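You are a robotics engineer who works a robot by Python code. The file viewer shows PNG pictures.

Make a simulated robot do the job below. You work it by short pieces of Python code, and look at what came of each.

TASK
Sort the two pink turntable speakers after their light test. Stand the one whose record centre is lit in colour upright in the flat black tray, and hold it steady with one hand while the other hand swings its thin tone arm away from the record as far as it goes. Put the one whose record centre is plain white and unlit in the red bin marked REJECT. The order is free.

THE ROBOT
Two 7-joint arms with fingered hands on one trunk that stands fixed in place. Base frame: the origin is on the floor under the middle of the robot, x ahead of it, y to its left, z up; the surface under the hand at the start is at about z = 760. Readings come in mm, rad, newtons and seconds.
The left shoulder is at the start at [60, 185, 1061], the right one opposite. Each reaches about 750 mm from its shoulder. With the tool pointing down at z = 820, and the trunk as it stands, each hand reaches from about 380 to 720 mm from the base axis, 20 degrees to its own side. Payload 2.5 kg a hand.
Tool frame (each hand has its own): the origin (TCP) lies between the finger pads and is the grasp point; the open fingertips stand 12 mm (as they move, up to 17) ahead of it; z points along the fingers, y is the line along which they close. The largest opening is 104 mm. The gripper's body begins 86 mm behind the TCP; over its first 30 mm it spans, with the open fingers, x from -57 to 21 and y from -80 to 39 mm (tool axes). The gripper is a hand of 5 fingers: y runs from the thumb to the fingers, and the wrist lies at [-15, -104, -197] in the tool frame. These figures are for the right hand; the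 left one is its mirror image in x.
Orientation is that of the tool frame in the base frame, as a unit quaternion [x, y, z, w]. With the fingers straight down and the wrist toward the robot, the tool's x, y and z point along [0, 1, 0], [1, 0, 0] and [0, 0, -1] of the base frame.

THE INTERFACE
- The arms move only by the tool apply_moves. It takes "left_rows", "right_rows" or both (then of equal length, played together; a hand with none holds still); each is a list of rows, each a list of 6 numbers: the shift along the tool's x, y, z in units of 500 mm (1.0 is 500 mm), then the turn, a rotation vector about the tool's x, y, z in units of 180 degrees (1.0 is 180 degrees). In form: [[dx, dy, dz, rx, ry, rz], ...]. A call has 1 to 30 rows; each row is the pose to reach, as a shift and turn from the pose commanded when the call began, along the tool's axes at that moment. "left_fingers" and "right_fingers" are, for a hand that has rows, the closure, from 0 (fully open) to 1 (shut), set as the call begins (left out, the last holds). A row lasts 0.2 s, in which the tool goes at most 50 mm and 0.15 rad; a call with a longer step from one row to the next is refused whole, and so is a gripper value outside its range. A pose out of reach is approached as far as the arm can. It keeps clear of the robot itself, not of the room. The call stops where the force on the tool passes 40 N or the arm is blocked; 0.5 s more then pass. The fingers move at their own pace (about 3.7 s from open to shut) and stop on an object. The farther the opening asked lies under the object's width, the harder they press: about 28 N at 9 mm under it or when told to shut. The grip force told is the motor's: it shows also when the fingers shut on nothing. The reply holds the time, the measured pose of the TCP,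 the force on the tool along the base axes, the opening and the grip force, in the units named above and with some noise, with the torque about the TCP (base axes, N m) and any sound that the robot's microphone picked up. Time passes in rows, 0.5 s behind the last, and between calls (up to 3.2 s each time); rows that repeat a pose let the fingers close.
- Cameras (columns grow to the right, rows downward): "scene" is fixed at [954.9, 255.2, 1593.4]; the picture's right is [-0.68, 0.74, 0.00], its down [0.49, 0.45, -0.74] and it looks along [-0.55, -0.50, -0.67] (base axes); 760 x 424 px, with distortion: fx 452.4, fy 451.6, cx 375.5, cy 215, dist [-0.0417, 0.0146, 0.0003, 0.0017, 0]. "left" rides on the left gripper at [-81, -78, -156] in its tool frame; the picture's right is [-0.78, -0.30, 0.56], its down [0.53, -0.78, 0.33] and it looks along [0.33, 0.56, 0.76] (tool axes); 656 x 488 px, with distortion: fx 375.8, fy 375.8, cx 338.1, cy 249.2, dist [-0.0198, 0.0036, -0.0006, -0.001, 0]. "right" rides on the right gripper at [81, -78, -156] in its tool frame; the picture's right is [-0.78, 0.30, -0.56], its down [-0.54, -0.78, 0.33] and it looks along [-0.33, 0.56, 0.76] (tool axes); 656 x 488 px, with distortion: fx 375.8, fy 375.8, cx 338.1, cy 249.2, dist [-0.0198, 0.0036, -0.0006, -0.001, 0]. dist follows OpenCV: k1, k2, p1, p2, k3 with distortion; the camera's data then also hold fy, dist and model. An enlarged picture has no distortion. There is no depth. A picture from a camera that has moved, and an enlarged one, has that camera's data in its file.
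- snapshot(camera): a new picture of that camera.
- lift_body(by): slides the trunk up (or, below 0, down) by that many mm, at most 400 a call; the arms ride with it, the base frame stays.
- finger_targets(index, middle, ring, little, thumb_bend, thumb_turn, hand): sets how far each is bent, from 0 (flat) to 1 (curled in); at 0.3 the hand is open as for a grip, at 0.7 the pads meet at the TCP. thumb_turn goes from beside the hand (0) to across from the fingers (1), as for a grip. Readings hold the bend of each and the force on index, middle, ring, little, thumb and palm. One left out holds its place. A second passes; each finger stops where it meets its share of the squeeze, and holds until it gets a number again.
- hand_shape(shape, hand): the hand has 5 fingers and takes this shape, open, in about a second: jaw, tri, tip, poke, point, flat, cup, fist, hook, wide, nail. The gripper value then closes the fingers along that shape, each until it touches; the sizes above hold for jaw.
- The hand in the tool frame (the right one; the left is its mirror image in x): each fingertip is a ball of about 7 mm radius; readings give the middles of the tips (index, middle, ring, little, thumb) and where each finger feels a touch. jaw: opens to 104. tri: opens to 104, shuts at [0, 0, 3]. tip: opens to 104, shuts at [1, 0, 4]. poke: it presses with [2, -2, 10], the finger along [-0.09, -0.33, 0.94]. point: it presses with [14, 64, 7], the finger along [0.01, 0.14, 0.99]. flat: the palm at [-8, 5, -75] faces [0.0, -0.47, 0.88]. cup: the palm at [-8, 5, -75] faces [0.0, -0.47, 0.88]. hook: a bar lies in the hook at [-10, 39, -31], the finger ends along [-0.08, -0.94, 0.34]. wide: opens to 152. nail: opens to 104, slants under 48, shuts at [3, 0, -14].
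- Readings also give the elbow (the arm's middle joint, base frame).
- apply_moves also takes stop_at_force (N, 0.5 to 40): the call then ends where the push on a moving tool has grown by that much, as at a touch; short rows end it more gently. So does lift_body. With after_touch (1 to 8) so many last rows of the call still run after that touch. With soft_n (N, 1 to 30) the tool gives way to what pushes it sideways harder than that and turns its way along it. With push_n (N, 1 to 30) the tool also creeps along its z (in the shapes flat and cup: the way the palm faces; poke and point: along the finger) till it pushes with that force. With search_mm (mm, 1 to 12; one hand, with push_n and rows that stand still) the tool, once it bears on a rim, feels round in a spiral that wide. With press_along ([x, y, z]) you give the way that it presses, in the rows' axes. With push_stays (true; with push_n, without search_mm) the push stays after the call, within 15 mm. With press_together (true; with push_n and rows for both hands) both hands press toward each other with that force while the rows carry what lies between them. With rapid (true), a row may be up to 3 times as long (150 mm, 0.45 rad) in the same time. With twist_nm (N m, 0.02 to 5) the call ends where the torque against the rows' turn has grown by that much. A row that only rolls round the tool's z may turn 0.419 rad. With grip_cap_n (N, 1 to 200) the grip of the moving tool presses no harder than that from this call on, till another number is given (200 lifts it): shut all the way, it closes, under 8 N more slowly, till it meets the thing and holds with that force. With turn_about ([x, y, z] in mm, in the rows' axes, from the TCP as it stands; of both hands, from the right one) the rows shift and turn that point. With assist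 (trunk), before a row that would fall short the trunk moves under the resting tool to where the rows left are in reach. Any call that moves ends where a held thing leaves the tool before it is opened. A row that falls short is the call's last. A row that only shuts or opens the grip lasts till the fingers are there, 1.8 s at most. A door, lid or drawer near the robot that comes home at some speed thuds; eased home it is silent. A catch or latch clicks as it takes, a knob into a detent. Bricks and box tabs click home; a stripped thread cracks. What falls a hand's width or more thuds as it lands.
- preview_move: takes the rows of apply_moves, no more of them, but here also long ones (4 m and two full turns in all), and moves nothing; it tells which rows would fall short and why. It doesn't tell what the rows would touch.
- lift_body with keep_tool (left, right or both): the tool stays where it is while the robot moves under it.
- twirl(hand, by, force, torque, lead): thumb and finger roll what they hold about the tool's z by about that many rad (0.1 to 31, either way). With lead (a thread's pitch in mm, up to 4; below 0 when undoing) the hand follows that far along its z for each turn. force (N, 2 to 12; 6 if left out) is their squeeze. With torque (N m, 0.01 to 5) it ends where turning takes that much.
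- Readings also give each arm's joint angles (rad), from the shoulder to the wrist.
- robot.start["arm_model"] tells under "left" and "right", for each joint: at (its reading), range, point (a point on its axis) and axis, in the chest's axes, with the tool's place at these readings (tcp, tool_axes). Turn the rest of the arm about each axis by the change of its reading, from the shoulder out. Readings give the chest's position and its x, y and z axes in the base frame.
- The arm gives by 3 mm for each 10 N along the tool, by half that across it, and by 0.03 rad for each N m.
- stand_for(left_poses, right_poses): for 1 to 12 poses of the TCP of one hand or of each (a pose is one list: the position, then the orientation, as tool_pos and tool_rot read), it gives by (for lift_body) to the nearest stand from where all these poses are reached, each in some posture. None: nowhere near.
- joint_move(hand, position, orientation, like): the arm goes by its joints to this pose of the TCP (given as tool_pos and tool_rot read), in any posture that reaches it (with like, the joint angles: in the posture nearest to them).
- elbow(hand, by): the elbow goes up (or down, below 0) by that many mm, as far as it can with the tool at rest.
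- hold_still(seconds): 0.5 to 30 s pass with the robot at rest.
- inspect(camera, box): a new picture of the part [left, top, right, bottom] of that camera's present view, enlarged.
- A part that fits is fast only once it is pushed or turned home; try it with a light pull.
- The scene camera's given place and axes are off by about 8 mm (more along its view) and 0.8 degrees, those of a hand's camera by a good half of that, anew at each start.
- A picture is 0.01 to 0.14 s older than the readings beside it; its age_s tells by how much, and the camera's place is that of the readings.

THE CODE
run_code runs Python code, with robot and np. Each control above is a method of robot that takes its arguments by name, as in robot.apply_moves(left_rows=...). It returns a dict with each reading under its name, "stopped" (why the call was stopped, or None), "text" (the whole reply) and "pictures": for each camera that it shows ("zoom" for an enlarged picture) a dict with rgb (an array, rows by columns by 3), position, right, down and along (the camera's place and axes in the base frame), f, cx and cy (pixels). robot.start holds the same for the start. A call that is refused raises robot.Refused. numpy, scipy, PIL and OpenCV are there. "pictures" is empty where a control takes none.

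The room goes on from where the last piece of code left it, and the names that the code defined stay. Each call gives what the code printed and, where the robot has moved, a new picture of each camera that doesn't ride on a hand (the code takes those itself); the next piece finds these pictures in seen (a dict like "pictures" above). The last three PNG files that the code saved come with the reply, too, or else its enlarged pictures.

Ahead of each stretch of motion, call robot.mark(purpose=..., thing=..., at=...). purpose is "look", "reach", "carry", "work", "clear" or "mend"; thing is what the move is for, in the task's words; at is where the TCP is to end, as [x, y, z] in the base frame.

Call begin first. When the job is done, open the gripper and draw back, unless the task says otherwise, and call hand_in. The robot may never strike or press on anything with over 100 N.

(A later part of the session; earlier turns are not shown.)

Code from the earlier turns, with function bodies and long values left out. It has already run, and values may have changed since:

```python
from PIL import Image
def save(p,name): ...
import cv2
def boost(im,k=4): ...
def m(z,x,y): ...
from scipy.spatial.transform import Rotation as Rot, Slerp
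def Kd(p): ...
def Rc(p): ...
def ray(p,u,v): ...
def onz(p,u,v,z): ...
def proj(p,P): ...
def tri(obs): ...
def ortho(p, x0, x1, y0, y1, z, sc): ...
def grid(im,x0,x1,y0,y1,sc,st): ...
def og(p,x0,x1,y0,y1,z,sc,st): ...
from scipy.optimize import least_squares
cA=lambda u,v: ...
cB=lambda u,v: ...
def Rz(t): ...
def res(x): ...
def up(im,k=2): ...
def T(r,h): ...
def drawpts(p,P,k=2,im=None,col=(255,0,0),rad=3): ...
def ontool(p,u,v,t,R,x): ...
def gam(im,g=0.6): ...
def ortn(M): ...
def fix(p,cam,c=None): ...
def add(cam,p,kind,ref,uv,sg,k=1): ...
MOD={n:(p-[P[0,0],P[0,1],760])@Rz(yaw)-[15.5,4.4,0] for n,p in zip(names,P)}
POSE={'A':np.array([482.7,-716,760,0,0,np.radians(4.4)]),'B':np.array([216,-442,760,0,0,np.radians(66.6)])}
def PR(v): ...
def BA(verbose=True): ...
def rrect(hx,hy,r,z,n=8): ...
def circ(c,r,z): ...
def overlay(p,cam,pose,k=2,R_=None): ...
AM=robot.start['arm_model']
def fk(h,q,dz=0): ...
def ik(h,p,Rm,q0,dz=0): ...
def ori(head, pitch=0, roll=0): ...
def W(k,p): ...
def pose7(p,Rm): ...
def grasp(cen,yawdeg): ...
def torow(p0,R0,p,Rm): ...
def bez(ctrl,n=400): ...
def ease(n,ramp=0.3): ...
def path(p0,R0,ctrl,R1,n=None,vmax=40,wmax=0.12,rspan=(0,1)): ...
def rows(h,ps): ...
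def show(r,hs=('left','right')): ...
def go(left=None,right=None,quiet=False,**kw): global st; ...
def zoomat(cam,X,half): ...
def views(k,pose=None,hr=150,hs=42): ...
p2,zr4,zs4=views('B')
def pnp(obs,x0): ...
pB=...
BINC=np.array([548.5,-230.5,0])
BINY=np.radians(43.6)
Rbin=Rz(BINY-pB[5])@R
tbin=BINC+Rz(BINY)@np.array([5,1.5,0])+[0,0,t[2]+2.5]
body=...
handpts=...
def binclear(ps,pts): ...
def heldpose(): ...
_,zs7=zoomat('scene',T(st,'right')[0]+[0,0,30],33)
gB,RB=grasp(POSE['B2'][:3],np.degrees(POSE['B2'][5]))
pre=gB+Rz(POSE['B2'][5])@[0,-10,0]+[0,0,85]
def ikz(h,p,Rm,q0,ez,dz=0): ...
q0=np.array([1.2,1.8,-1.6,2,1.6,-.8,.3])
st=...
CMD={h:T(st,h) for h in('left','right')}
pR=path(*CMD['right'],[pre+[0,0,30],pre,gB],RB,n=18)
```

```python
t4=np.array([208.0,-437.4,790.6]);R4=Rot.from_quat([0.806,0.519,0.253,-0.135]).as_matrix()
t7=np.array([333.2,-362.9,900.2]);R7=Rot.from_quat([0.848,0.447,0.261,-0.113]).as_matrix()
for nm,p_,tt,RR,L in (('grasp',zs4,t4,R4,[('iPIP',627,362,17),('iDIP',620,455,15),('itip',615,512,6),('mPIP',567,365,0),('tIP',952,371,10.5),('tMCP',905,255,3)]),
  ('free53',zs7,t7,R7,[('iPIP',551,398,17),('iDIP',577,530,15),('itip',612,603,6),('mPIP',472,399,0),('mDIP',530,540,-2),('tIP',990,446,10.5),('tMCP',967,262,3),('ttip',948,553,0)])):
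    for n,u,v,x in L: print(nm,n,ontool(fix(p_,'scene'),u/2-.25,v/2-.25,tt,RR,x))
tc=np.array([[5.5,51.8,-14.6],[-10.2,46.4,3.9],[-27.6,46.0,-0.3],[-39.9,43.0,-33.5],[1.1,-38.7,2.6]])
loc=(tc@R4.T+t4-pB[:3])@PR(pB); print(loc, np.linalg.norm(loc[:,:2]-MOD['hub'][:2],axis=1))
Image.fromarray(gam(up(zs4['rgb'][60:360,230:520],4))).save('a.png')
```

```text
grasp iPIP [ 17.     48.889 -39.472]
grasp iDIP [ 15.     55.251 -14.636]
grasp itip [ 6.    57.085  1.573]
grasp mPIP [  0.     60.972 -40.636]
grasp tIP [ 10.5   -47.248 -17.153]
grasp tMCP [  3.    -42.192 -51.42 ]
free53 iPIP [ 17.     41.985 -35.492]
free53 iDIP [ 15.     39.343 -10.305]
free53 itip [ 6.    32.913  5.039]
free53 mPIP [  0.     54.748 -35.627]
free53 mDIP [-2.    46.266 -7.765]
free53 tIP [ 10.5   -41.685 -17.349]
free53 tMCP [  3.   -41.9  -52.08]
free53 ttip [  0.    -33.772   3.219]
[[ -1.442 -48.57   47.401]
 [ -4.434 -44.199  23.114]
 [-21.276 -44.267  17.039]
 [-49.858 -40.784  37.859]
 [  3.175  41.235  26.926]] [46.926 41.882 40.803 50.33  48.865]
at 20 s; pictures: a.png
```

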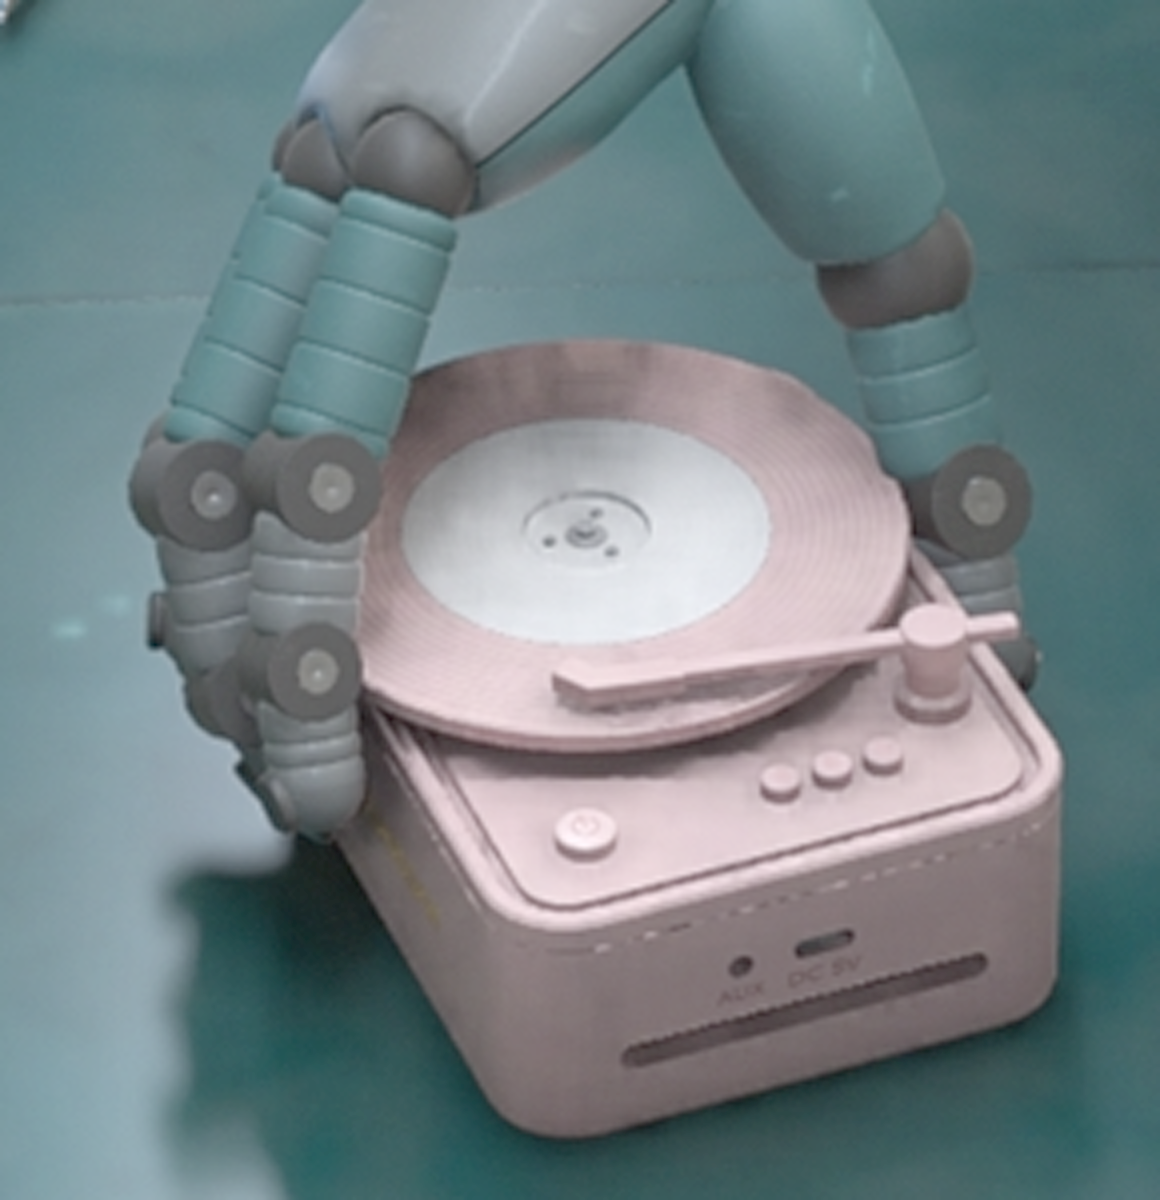

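```python
def brief(r,h='right'):
    print('t',r['time'],r['stopped'],'pos',r[h+'_tool_pos'],'F',r.get(h+'_mean force',r[h+'_ft_force']),'M',r[h+'_ft_torque'],'gap',r[h+'_finger_gap'],'grip',r[h+'_finger_force'],'ff',r[h+'_finger forces'])
    print('   tips',r[h+'_fingertips'],'\n   touch',r.get(h+'_touch'),[ (k,v) for k,v in r.items() if 'sound' in k])
def hc(): return robot.inspect(camera='right',box=[160,170,480,460])['pictures']['zoom']
def sc(half=36): return zoomat('scene',T(st,'right')[0]+[0,0,8],half)[1]
def strip(H,S,name='a.png'):
    Image.fromarray(np.vstack([np.hstack([h_['rgb'][:,50:610] for h_ in H]),np.hstack([s_['rgb'][:,100:660] for s_ in S])])).save(name)
robot.mark(purpose='mend',thing='unlit speaker that slipped',at=[float(v) for v in gB+[0,0,6]])
go(right=[CMD['right']]*4,right_fingers=0.66,quiet=True); brief(st); H=[hc()];S=[sc()]
strip(H,S)
```

```text
right err [-1.052  2.27  -0.545] [-0.004 -0.001  0.001]
t 22.0 None pos [321.9, -429.0, 785.0] F [-0.42, 0.78, 1.0] M [-0.06, -0.12, 0.0] gap 96.0 grip 28.2 ff [12.1, 11.1, 2.4, 0.8, 27.5, 0.1]
   tips [[6.9, 58.5, 0.3], [-11.8, 50.3, 4.1], [-27.9, 50.6, -0.4], [-42.8, 57.8, -19.8], [1.4, -44.0, 5.4]] 
   touch [[6.0, 51.5, -20.7], [-11.8, 46.5, 4.1], [-27.5, 45.1, -0.3], [-41.1, 42.1, -37.9], [1.2, -37.5, -21.1]] []
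at 22 s; pictures: scene, a.png
```

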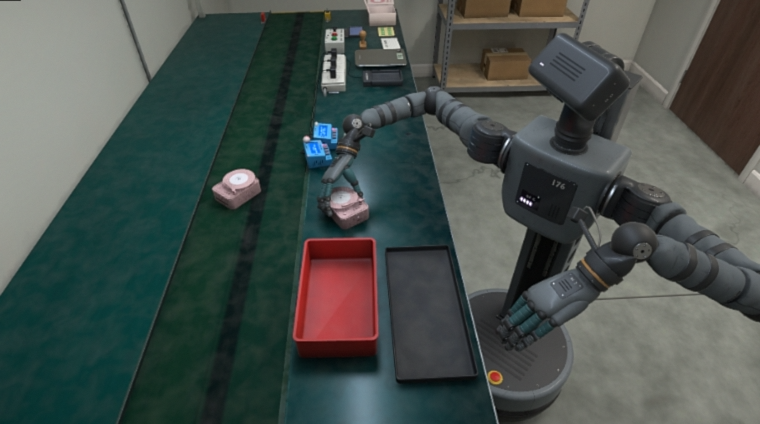

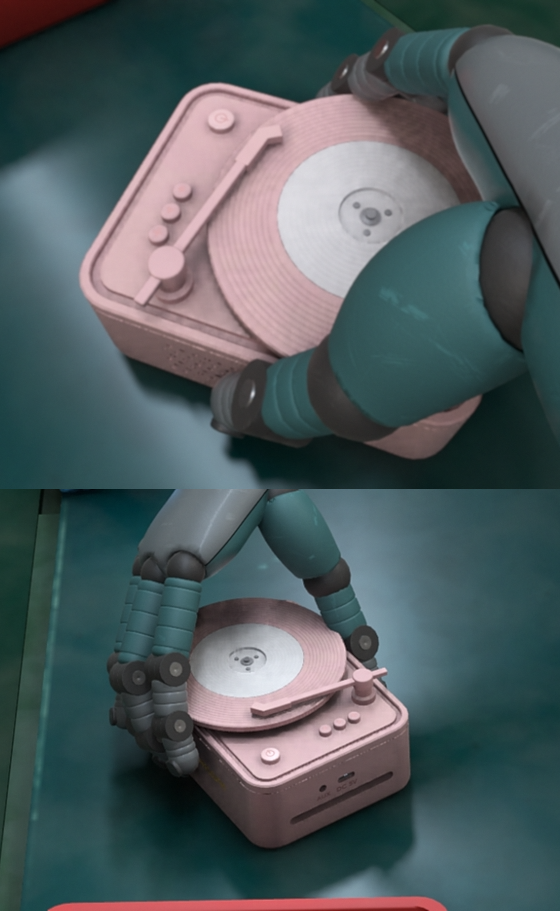

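```python
p0,R0=CMD['right']
go(right=[(p0+[0,0,z],R0) for z in(2,5,7,7,7)],quiet=True); brief(st); H.append(hc());S.append(sc())
if st['stopped'] is None:
    st=robot.hold_still(seconds=1.0); brief(st); H.append(hc());S.append(sc())
strip(H,S)
```

```text
right err [ 1.9 -0.6 -1.1] [ 0.002  0.004 -0.   ]
t 23.4 None pos [323.8, -429.6, 790.9] F [0.0, -0.03, -2.35] M [0.01, 0.0, -0.01] gap 95.9 grip 27.9 ff [11.8, 11.2, 2.9, 1.6, 27.1, 0.0]
   tips [[6.3, 56.9, 1.4], [-11.3, 50.0, 4.0], [-26.7, 50.6, 1.1], [-42.3, 57.2, -18.7], [-1.4, -43.6, 4.2]] 
   touch [[5.9, 52.3, -19.7], [-10.9, 46.4, 4.3], [-27.2, 46.5, 0.9], [-41.7, 42.8, -34.3], [-0.5, -38.9, -21.0]] []
t 24.4 None pos [323.8, -429.6, 790.9] F [0.2, 0.2, -2.54] M [0.0, 0.02, 0.08] gap 95.9 grip 27.9 ff [11.5, 10.6, 2.3, 3.6, 26.6, 0.0]
   tips [[6.0, 57.7, 1.1], [-11.3, 50.0, 4.0], [-26.9, 49.8, 1.0], [-43.2, 57.7, -19.6], [0.0, -45.8, 4.2]] 
   touch [[5.9, 51.7, -19.6], [-10.7, 46.3, 5.1], [-26.9, 45.8, 1.3], [-41.6, 41.8, -34.9], [-0.2, -38.0, -20.7]] []
at 24 s; pictures: scene, a.png
```

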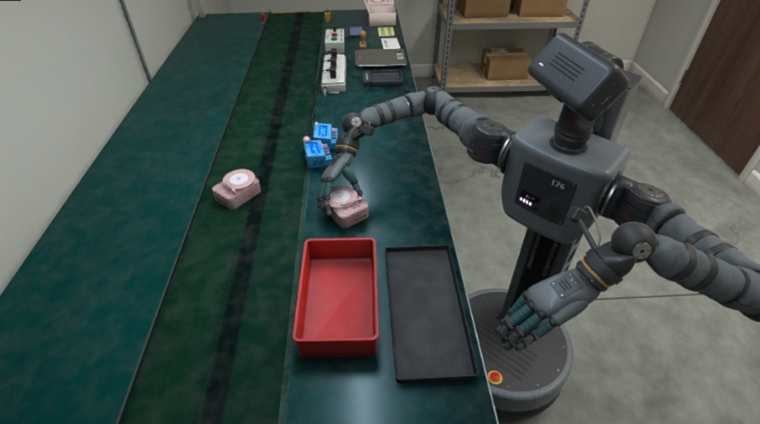

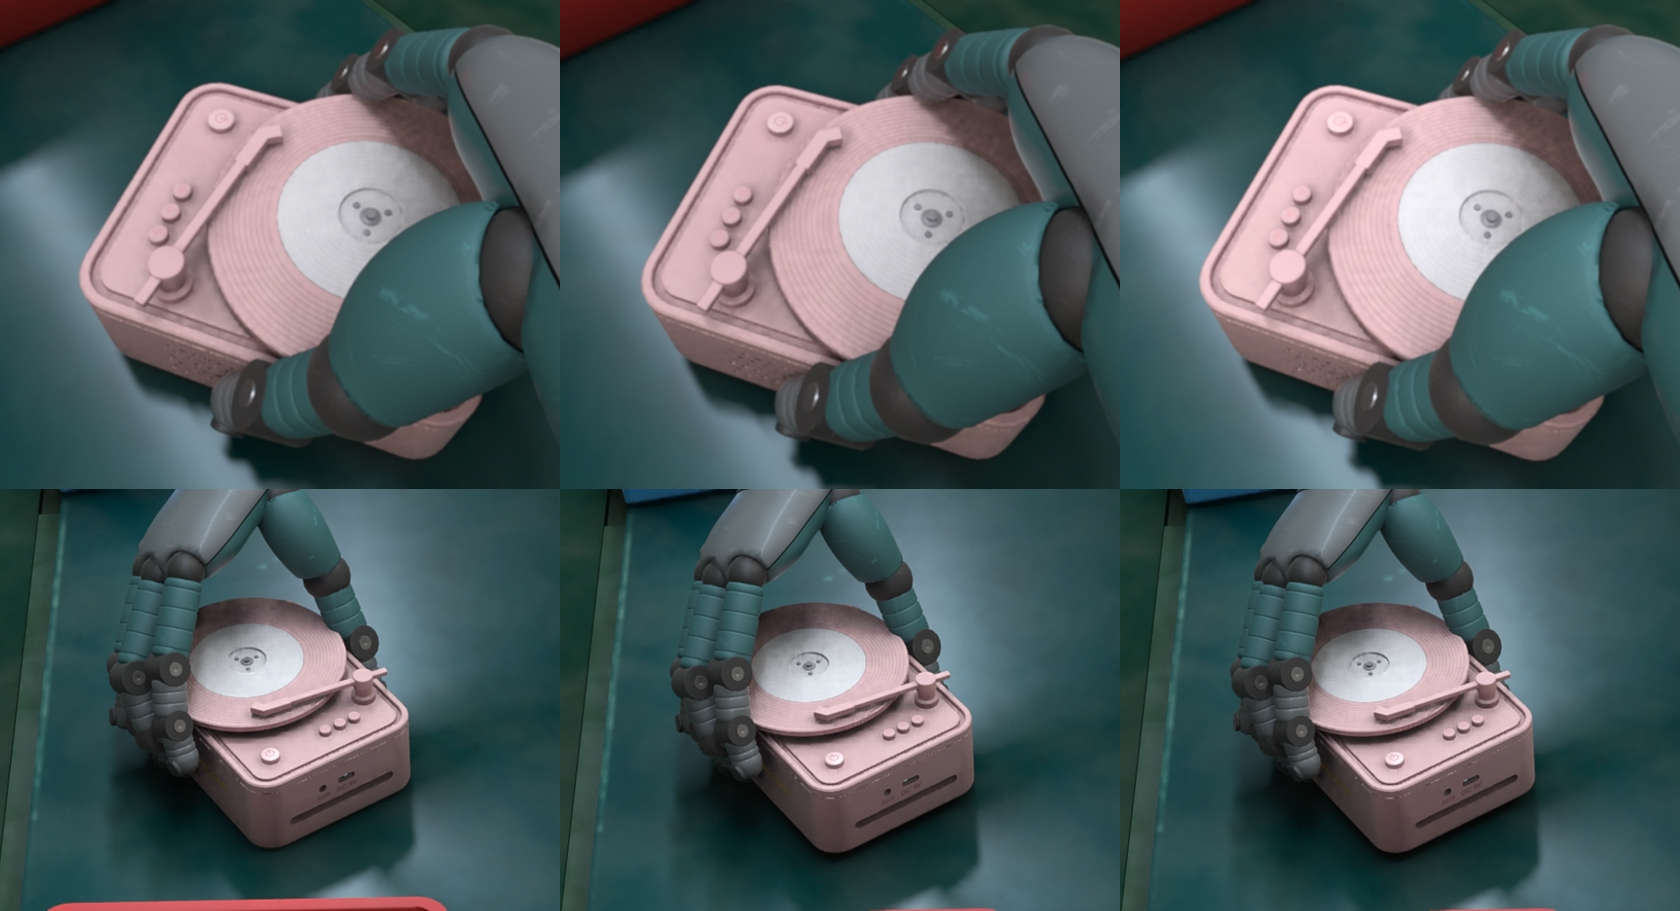

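```python
KH=dict(hub=(1491-1120+50,217),pow=(1340-1120+50,121),b1=(1303-1120+50,193),b2=(1291-1120+50,214),b3=(1279-1120+50,237),piv=(1286-1120+50,267),tail=(1261-1120+50,306))
def track(p_ref,d_ref,p_new,w=16,sr=40):
    g0=cv2.cvtColor(p_ref['rgb'],cv2.COLOR_RGB2GRAY);g1=cv2.cvtColor(p_new['rgb'],cv2.COLOR_RGB2GRAY)
    pts=np.array(list(d_ref.values()),np.float32).reshape(-1,1,2)
    g1=np.clip(g1*(g0[150:260,150:450].mean()/g1[150:260,150:450].mean()),0,255).astype(np.uint8)
    n,ok,_=cv2.calcOpticalFlowPyrLK(g0,g1,pts,None,winSize=(35,35),maxLevel=2)
    return {k:tuple(v) for k,v in zip(d_ref,n[:,0].astype(float))},(n-pts)[:,0]
Href=H[-1]
print(track(Href,KH,H[1])[1].T)
pB,e=pnp([('right',Href,KH,1),('scene',S[-1],dict(hub=(1369-1120+100,664-489),pow=(1394-1120+100,757-489),piv=(1487-1120+100,679-489),aux=(1449-1120+100,792-489)),1)],POSE['B2'])
t,R=T(st,'right'); print(pB,np.degrees(pB[3:]),e,'TCP local',PR(pB).T@(t-pB[:3]))
inh=(R.T@(pB[:3]-t),R.T@PR(pB))
Rbin=Rz(BINY-pB[5])@R
tbin=BINC+Rz(BINY)@np.array([5,1.5,0])+[0,0,785.5+2.5]
p0,R0=CMD['right']; top=p0+[25,25,90]; Rtop=Rz((BINY-pB[5])*0.35)@R0
pR=path(p0,R0,[p0+[0,0,70],top],Rtop,vmax=16,wmax=0.05)
pe=tbin+[0,0,10]
pR2=path(top,Rtop,[top+[60,60,20],pe+[-15,-15,100],pe+[0,0,95],pe],Rbin,vmax=20,wmax=0.05,rspan=(0,0.62))
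allp=np.vstack([body@inh[1].T+inh[0],handpts]); print(len(pR),binclear(pR,allp),len(pR2),binclear(pR2,allp))
assert min(binclear(pR,allp))>15
robot.mark(purpose='carry',thing='unlit speaker to the red REJECT bin',at=[float(v) for v in tbin])
go(right=pR,quiet=True); brief(st); print(st['right_joint angles'],st['right_elbow']); H=[Href,hc()];S=[S[-1],sc()]; strip(H,S)
print(track(Href,KH,H[1])[1].T)
```

```text
[[ 0.675  0.276  0.647  0.745  0.941  1.002  1.366]
 [-0.53   0.203  0.67   0.643  0.764  0.942  0.864]]
[ 325.085 -432.825  765.815    0.017   -0.006    1.346] [ 0.972 -0.317 77.113] 0.7335391363628166 TCP local [ 2.996  2.397 25.032]
9 [100, 100, 99, 97, 93, 87, 80, 75, 72] 22 [70, 65, 57, 48, 39, 37, 38, 39, 39, 39, 38, 36, 37, 44, 36, 25, 14, 14, 15, 14, 14, 15]
right err [-0.2 -0.8  1. ] [ 0.     0.001 -0.001]
t 26.6 None pos [346.7, -404.8, 883.0] F [0.4, -1.1, -2.9] M [0.0, 0.0, 0.02] gap 96.0 grip 28.1 ff [11.6, 12.0, 1.6, 3.9, 28.5, 0.1]
   tips [[6.0, 57.7, 1.1], [-11.3, 50.0, 4.0], [-27.6, 51.8, 0.6], [-42.2, 57.2, -19.2], [-2.2, -44.6, 4.3]] 
   touch [[6.0, 51.5, -19.3], [-11.5, 44.6, 4.5], [-27.2, 44.5, 0.2], [-40.3, 42.3, -34.9], [-1.2, -38.7, -22.7]] []
[1.604, 2.065, -1.356, 1.965, 1.943, -0.953, 0.456] [-52.4, -432.5, 971.3]
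[[-0.116 -1.98  -0.419  0.027  0.744  1.412  2.201]
 [ 1.918  4.959  6.284  6.411  6.816  7.35   7.851]]
at 27 s; pictures: scene, a.png
```

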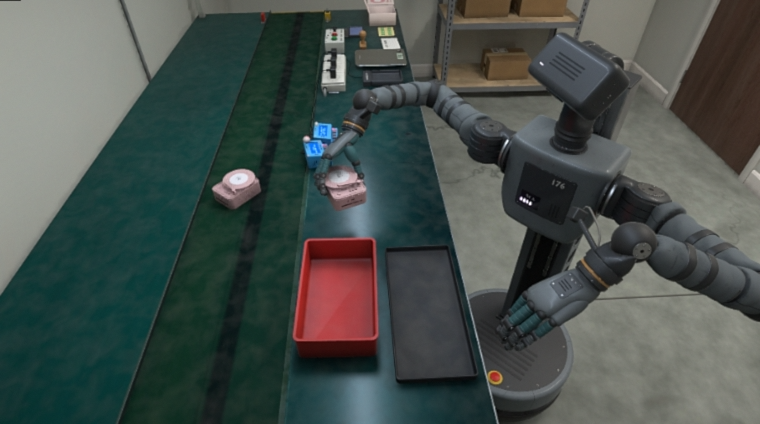

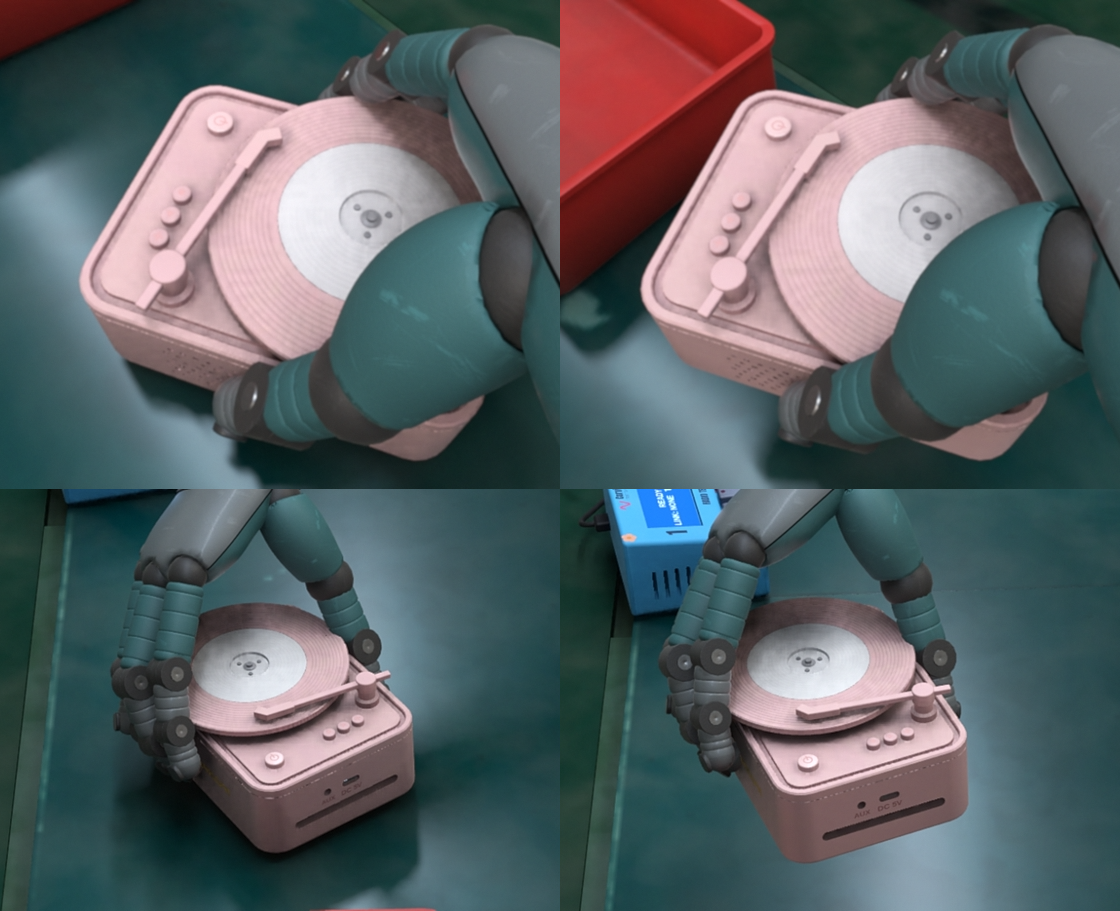

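```python
go(right=pR2,quiet=True); brief(st); print(st['right_joint angles'],st['right_elbow']); H=[H[-1],hc()];S=[S[-1],sc(60)]; strip(H,S)
for h_ in H:
    d_,sh=track(Href,KH,h_); print(sh.T)
pB,e=pnp([('right',H[-1],d_,1)],heldpose()); print(pB,np.degrees(pB[3:]),e,heldpose())
```

```text
right err [ 1.614 -1.834  0.3  ] [ 0.004 -0.002  0.004]
t 31.3 None pos [552.7, -227.8, 798.3] F [-0.7, -1.0, -2.4] M [0.02, 0.0, -0.01] gap 96.0 grip 27.6 ff [10.6, 11.5, 3.4, 3.3, 27.6, 0.2]
   tips [[6.0, 57.7, 1.1], [-11.3, 50.0, 4.0], [-28.1, 49.7, 1.0], [-42.2, 57.2, -19.2], [-1.3, -45.0, 4.9]] 
   touch [[5.1, 52.3, -18.8], [-10.4, 45.3, 4.2], [-26.9, 44.8, 0.9], [-41.4, 41.9, -35.9], [-0.3, -38.3, -22.5]] []
[1.286, 1.082, -1.3, 1.955, 0.665, -1.189, 1.977] [197.7, -413.2, 937.5]
[[-0.116 -1.98  -0.419  0.027  0.744  1.412  2.201]
 [ 1.918  4.959  6.284  6.411  6.816  7.35   7.851]]
[[-12.478  -1.888  -1.172  -1.198  -0.92    0.293   0.282]
 [ 14.234   2.756   3.556   3.382   3.455   3.913   3.989]]
[ 561.198 -229.581  761.299   -0.043   -0.084    0.737] [-2.464 -4.831 42.252] 0.7744539413279936 [ 552.042 -231.1    773.201    0.019   -0.009    0.765]
at 31 s; pictures: scene, a.png
```

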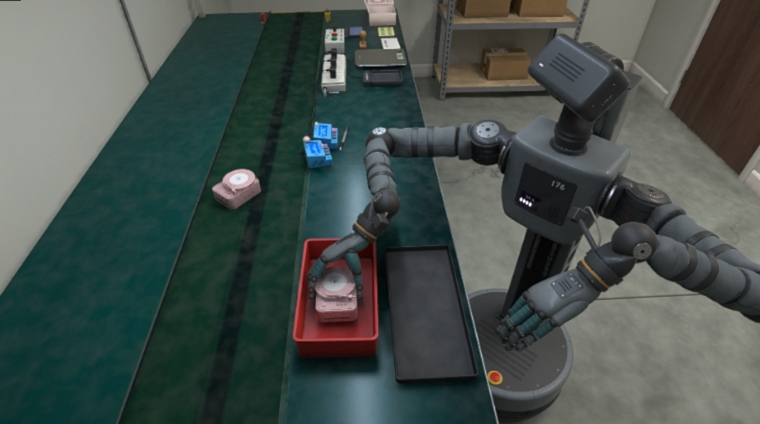

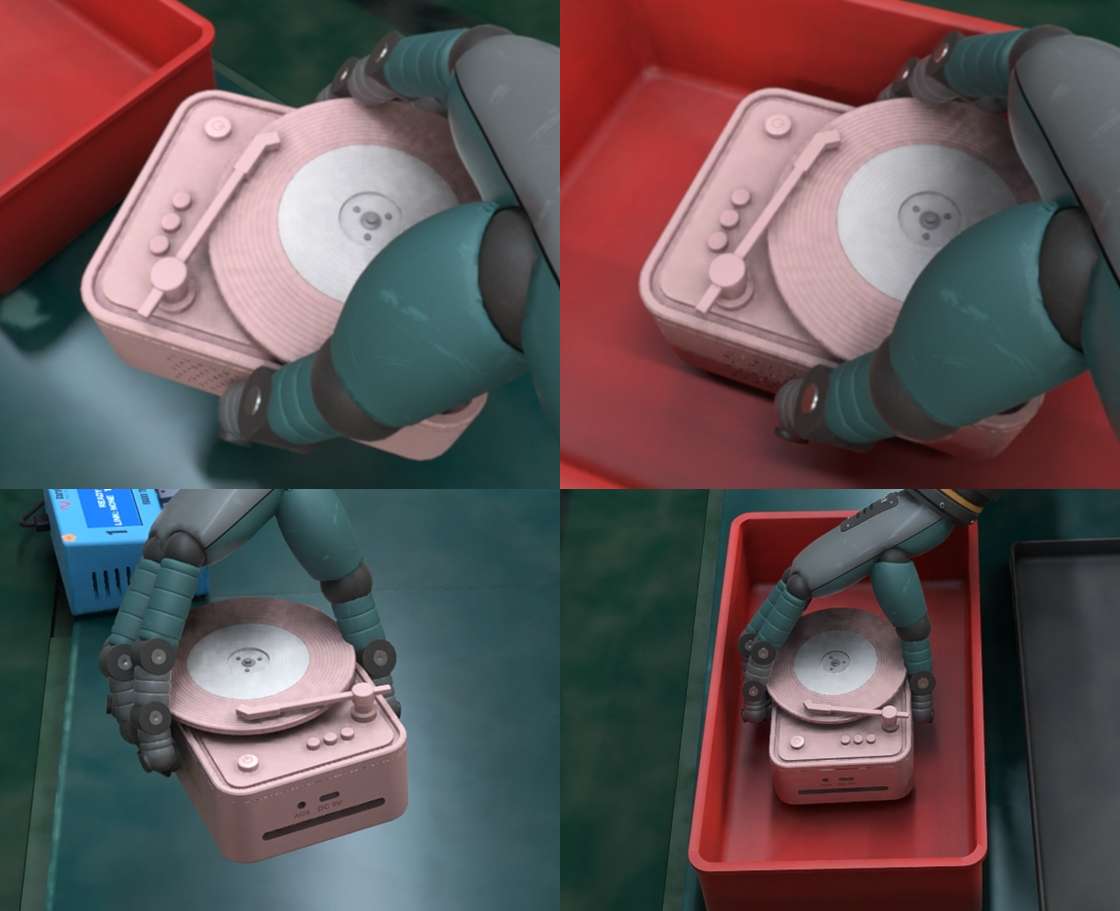

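```python
p0,R0=CMD['right']; lat=Rz(BINY)@np.array([0,3.5,0])
go(right=[(p0+lat*min(1,i/2)+[0,0,-2*i],R0) for i in range(1,8)],stop_at_force=3.0,quiet=True); brief(st)
print(Rz(BINY).T@(T(st,'right')[0]-BINC))
```

```text
right err [ 0.627 -0.169  6.9  ] [-0.001  0.001  0.002]
t 33.0 stopped in row 6 (right hand): the force on the tool changed by as much as was asked; the commanded pose now lies on the row's line, as far along as the tool got pos [549.3, -223.6, 790.9] F [0.1, 0.1, 0.0] M [-0.09, 0.01, 0.04] gap 95.4 grip 28.0 ff [10.8, 10.4, 2.6, 5.7, 27.8, 0.0]
   tips [[6.2, 59.3, 1.1], [-11.3, 50.0, 4.0], [-28.1, 49.7, 1.0], [-43.6, 55.8, -19.6], [0.0, -45.6, 3.8]] 
   touch [[4.4, 51.6, -19.0], [-10.9, 45.5, 4.0], [-28.1, 44.6, 0.8], [-41.1, 41.7, -33.6], [0.1, -37.1, -22.2]] []
[  5.338   4.445 790.9  ]
at 33 s; pictures: scene
```

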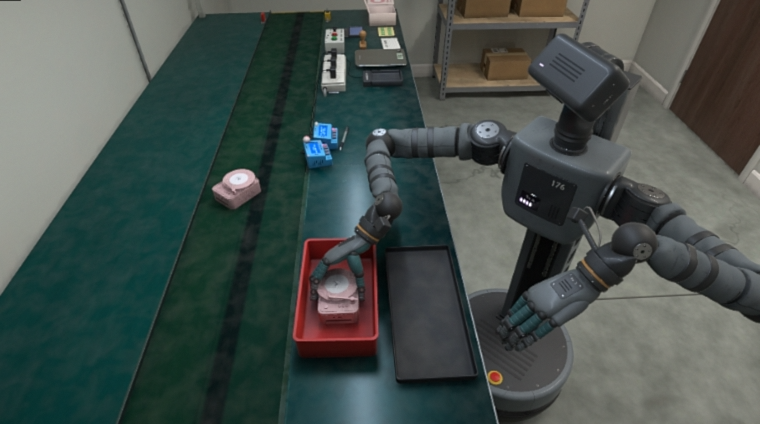

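```python
p0,R0=CMD['right']
robot.mark(purpose='clear',thing='unlit speaker in the red REJECT bin',at=[float(v) for v in p0+[0,0,90]])
go(right=[(p0,R0)],right_fingers=0.26,quiet=True); brief(st)
strip([hc()],[sc(60)])
gA,RA=grasp(POSE['A'][:3],np.degrees(POSE['A'][5])); preA=gA+[0,0,70]
pR=path(p0,R0,[p0+[0,0,110],p0+[0,-10,125],preA+[0,130,50],preA],RA,vmax=42,rspan=(0.16,0.9))
hp=handpts.copy(); hp[:,1]+=np.sign(hp[:,1])*6
print(len(pR),binclear(pR,hp)); print(np.array([p for p,_ in pR]).round().T)
print(robot.preview_move(right_rows=rows('right',pR+[(gA+[0,0,35],RA),(gA,RA),(gA+[0,-4,0],RA),(gA+[0,-8,0],RA)]))['text'])
```

```text
right err [ 0.5 -0.5 -0.2] [ 0.006 -0.002 -0.001]
t 34.5 None pos [549.8, -224.1, 790.7] F [0.01, 0.03, -0.03] M [-0.03, -0.01, 0.02] gap 117.4 grip 0.0 ff [0.0, 0.1, 0.0, 0.0, 0.0, 0.0]
   tips [[5.8, 67.0, -3.2], [-10.5, 63.6, 1.2], [-27.8, 63.6, -2.5], [-42.8, 61.0, -21.6], [0.1, -64.0, -0.9]] 
   touch None []
18 [12, 11, 9, 26, 48, 64, 73, 61, 59, 73, 100, 133, 168, 204, 236, 261, 277, 283]
[[ 549.  549.  549.  545.  539.  532.  525.  517.  511.  504.  498.  492.  486.  482.  478.  476.  476.  476.]
 [-224. -224. -228. -246. -280. -319. -359. -399. -439. -480. -519. -559. -599. -638. -671. -697. -714. -719.]
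 [ 797.  814.  841.  870.  886.  893.  896.  896.  894.  891.  887.  882.  876.  870.  862.  855.  850.  848.]]
every row is in reach
right fingertips at the last pose, as now bent (base frame): [[482.0, -794.0, 784.0], [470.0, -792.0, 771.0], [455.0, -793.0, 764.0], [431.0, -791.0, 771.0], [472.0, -665.0, 774.0]]
at 35 s; pictures: scene, a.png
```

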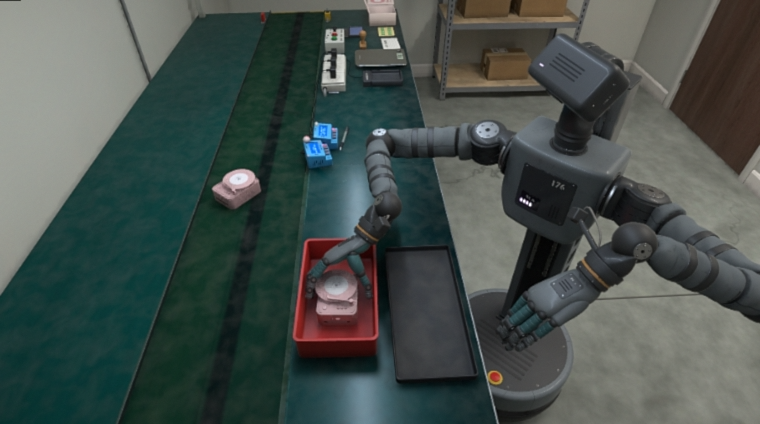

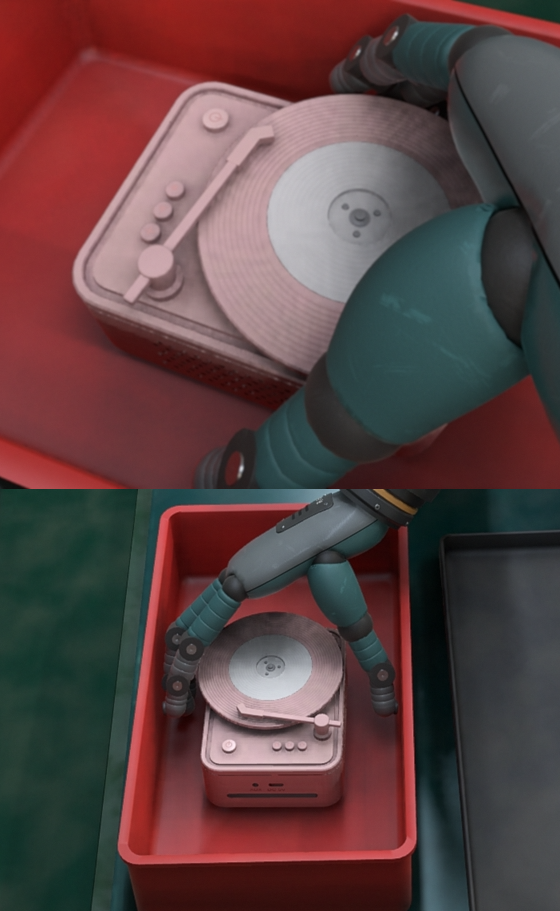

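```python
def pathC(C,R0,R1,n=None,vmax=40,wmax=0.12,rspan=(0,1),ramp=0.3):
    L=np.r_[0,np.cumsum(np.linalg.norm(np.diff(C,axis=0),axis=1))]+np.arange(len(C))*1e-9
    rv=Rot.from_matrix(R1@R0.T).as_rotvec()
    for m in ([n] if n else range(2,31)):
        sv=ease(m,ramp); Ps=np.array([np.interp(sv*L[-1],L,C[:,j]) for j in range(3)]).T
        fr=np.clip((sv-rspan[0])/(rspan[1]-rspan[0]),0,1); fr=np.interp(fr,np.linspace(0,1,101),np.r_[0,ease(100,0.15)])
        if np.diff(np.r_[0,sv]).max()*L[-1]<=vmax and np.diff(np.r_[0,fr]).max()*np.linalg.norm(rv)<=wmax: break
    return [(Ps[i],Rot.from_rotvec(rv*fr[i]).as_matrix()@R0) for i in range(m)]
C=np.vstack([bez([p0,p0+[0,0,58]]),bez([p0+[0,0,58],p0+[0,0,130],preA+[15,230,50],preA])])
pR=pathC(C,R0,RA,vmax=40,rspan=(0.15,0.95))
cl=binclear(pR,hp); print(len(pR),cl); print(np.array([p for p,_ in pR]).round().T); assert min(cl)>=10
robot.mark(purpose='reach',thing='lit pink turntable speaker',at=[float(v) for v in gA])
go(right=pR)
p1,zr8=zoomat('right',W('A',[0,0,35]),105)
Image.fromarray(overlay(zr8,'right',POSE['A'])).save('a.png')
_,zs9=zoomat('scene',W('A',[0,0,70]),45); t,R=T(st,'right')
Image.fromarray(drawpts(fix(zs9,'scene'),np.array(st['right_fingertips'])@R.T+t,2,overlay(zs9,'scene',POSE['A']))).save('b.png')
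```

```text
19 [12, 11, 12, 24, 42, 57, 73, 64, 56, 59, 78, 106, 139, 174, 208, 239, 262, 278, 283]
[[ 549.  549.  549.  548.  541.  534.  527.  520.  513.  507.  501.  496.  490.  486.  482.  479.  477.  476.  476.]
 [-224. -224. -224. -231. -262. -300. -338. -376. -415. -453. -492. -530. -568. -607. -643. -674. -699. -714. -719.]
 [ 796.  812.  837.  867.  884.  892.  894.  894.  893.  890.  886.  881.  876.  869.  863.  857.  852.  849.  848.]]
right err [ 0.142 -1.295 -2.584] [ 0.011 -0.001  0.001]
stopped: None
time: 39.0
right_tool_pos: [475.9, -720.4, 845.0]
right_tool_rot: [0.953, 0.028, 0.302, 0.008]
right_ft_force: [0.8, 0.4, -0.1]
right_ft_torque: [0.0, -0.01, 0.03]
right_finger_gap: 113.4
right_finger_force: 0.1
right_shape: wide
right_bend: [0.28, 0.28, 0.27, 0.26, 0.38, 0.97]
right_finger forces: [0.0, 0.0, 0.0, 0.1, 0.1, 0.0]
right_fingertips: [[6.1, 63.1, 1.5], [-10.5, 63.6, 1.2], [-27.8, 63.6, -2.5], [-42.8, 61.0, -21.6], [0.1, -64.0, -0.9]]
right_joint angles: [1.459, 1.243, -1.136, 0.557, 1.093, -0.838, 1.068]
right_elbow: [164.8, -434.8, 966.7]
right joints allow a turn about the tool's z of: [0.175, -0.349]
trunk travel left (down, up): [-525.0, 325.0]
chest position: [2.2, -2.2, 969.3]
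at 39 s; pictures: scene, a.png, b.png
```

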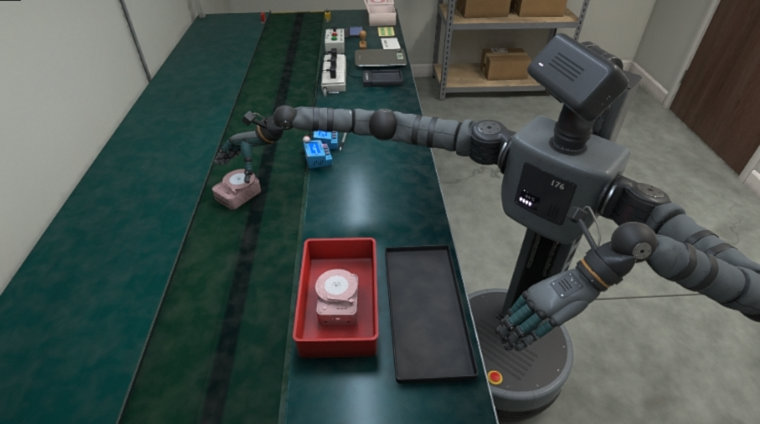

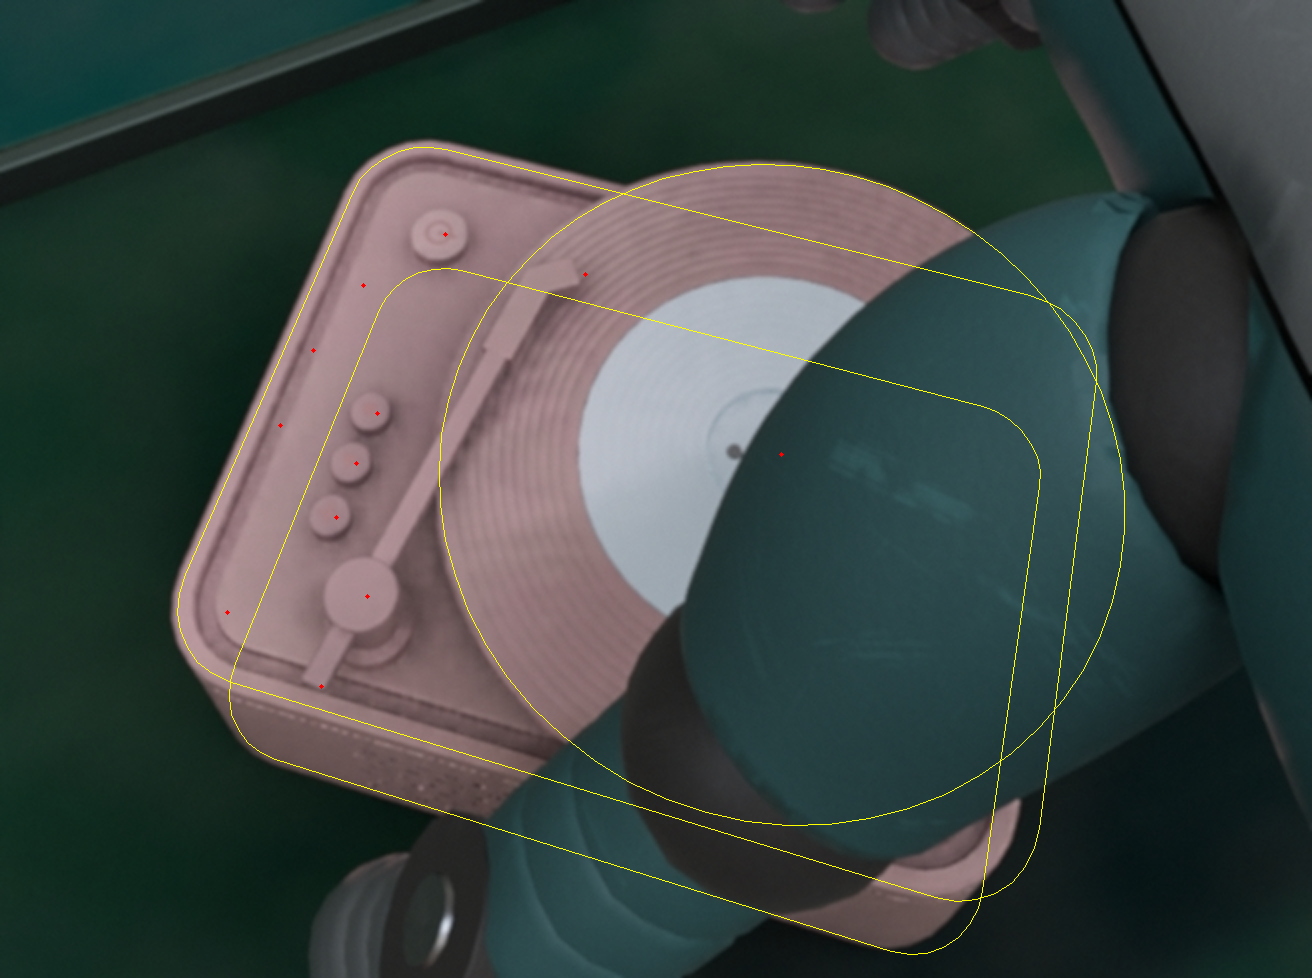

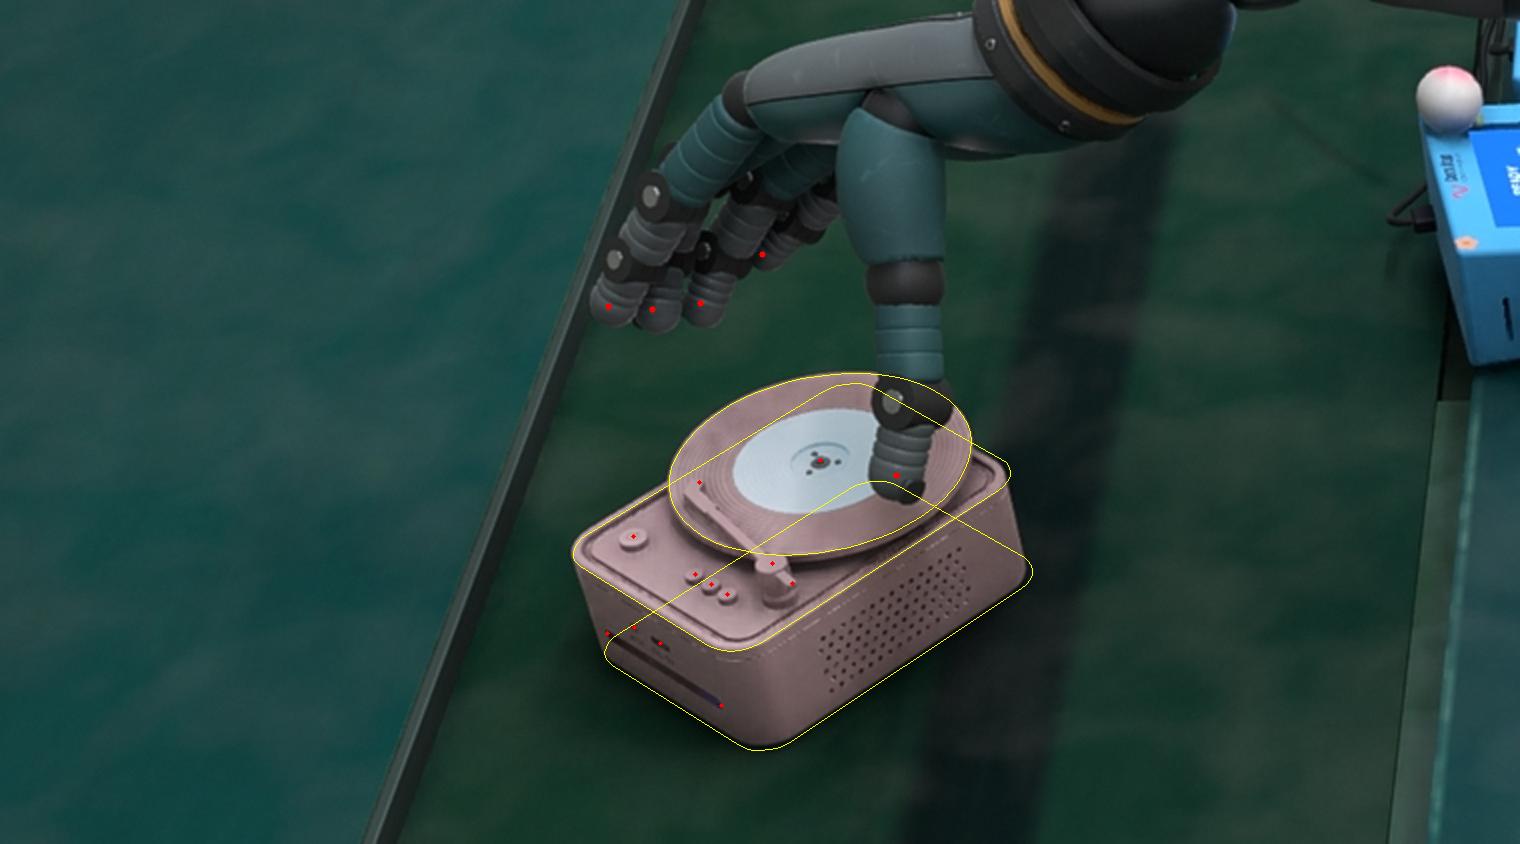

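```python
for n,uv in dict(pow=(439,232),b1=(371,410),b2=(351,461),b3=(330,515),piv=(361,594),tail=(313,683)).items(): add('right',zr8,'m',('A',n),uv,1.2,2)
BA(False); print(POSE['A'])
G=np.array([4.5,5,24.8]); gA,RA=grasp(POSE['A'][:3],np.degrees(POSE['A'][5]))
pR=path(*CMD['right'],[gA+[0,-2,40],gA],RA,n=8)
pv=robot.preview_move(right_rows=rows('right',pR))['text']; print(pv); assert pv.startswith('every')
robot.mark(purpose='reach',thing='lit pink turntable speaker',at=[float(v) for v in gA])
go(right=pR,right_fingers=0.14)
p2,zr9,zs10=views('A'); print(PR(POSE['A']).T@(T(st,'right')[0]-POSE['A'][:3]))
```

```text
res left k [ 509.454  -41.754 1070.56 ] [ -2.377 -13.269]
res scene m ('A', 'tail') [0.336 2.402]
res scene m ('A', 'tip') [-3.411  0.08 ]
res scene k [ 287.275 -474.083  880.197] [ 0.672 -2.112]
cost 39.17005652027091
[ 472.211 -727.507  752.125   -0.       0.       0.077]
every row is in reach
right fingertips at the last pose, as now bent (base frame): [[484.0, -785.0, 783.0], [470.0, -787.0, 774.0], [455.0, -788.0, 766.0], [431.0, -786.0, 774.0], [473.0, -660.0, 775.0]]
right err [-2.011 -0.926  2.975] [-0.002  0.005  0.001]
stopped: None
time: 41.4
right_tool_pos: [474.3, -723.1, 779.9]
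right_tool_rot: [0.954, 0.03, 0.299, 0.014]
right_ft_force: [0.1, 0.1, -0.7]
right_ft_torque: [-0.02, -0.03, 0.05]
right_finger_gap: 130.1
right_finger_force: 0.0
right_shape: wide
right_bend: [0.23, 0.23, 0.21, 0.13, 0.0, 1.0]
right_finger forces: [0.1, 0.0, 0.0, 0.0, 0.0, 0.1]
right_fingertips: [[6.0, 71.9, -5.0], [-10.7, 72.4, -4.7], [-28.6, 73.1, -7.6], [-43.2, 68.5, -28.8], [0.1, -73.1, -5.9]]
right_joint angles: [1.222, 1.232, -1.121, 0.539, 1.18, -0.661, 1.122]
right_elbow: [168.6, -434.8, 941.9]
right joints allow a turn about the tool's z of: [0.175, -0.349]
trunk travel left (down, up): [-525.0, 325.0]
chest position: [2.2, -2.2, 969.3]
[ 2.423  4.231 27.775]
at 41 s; pictures: scene, a.png, b.png
```

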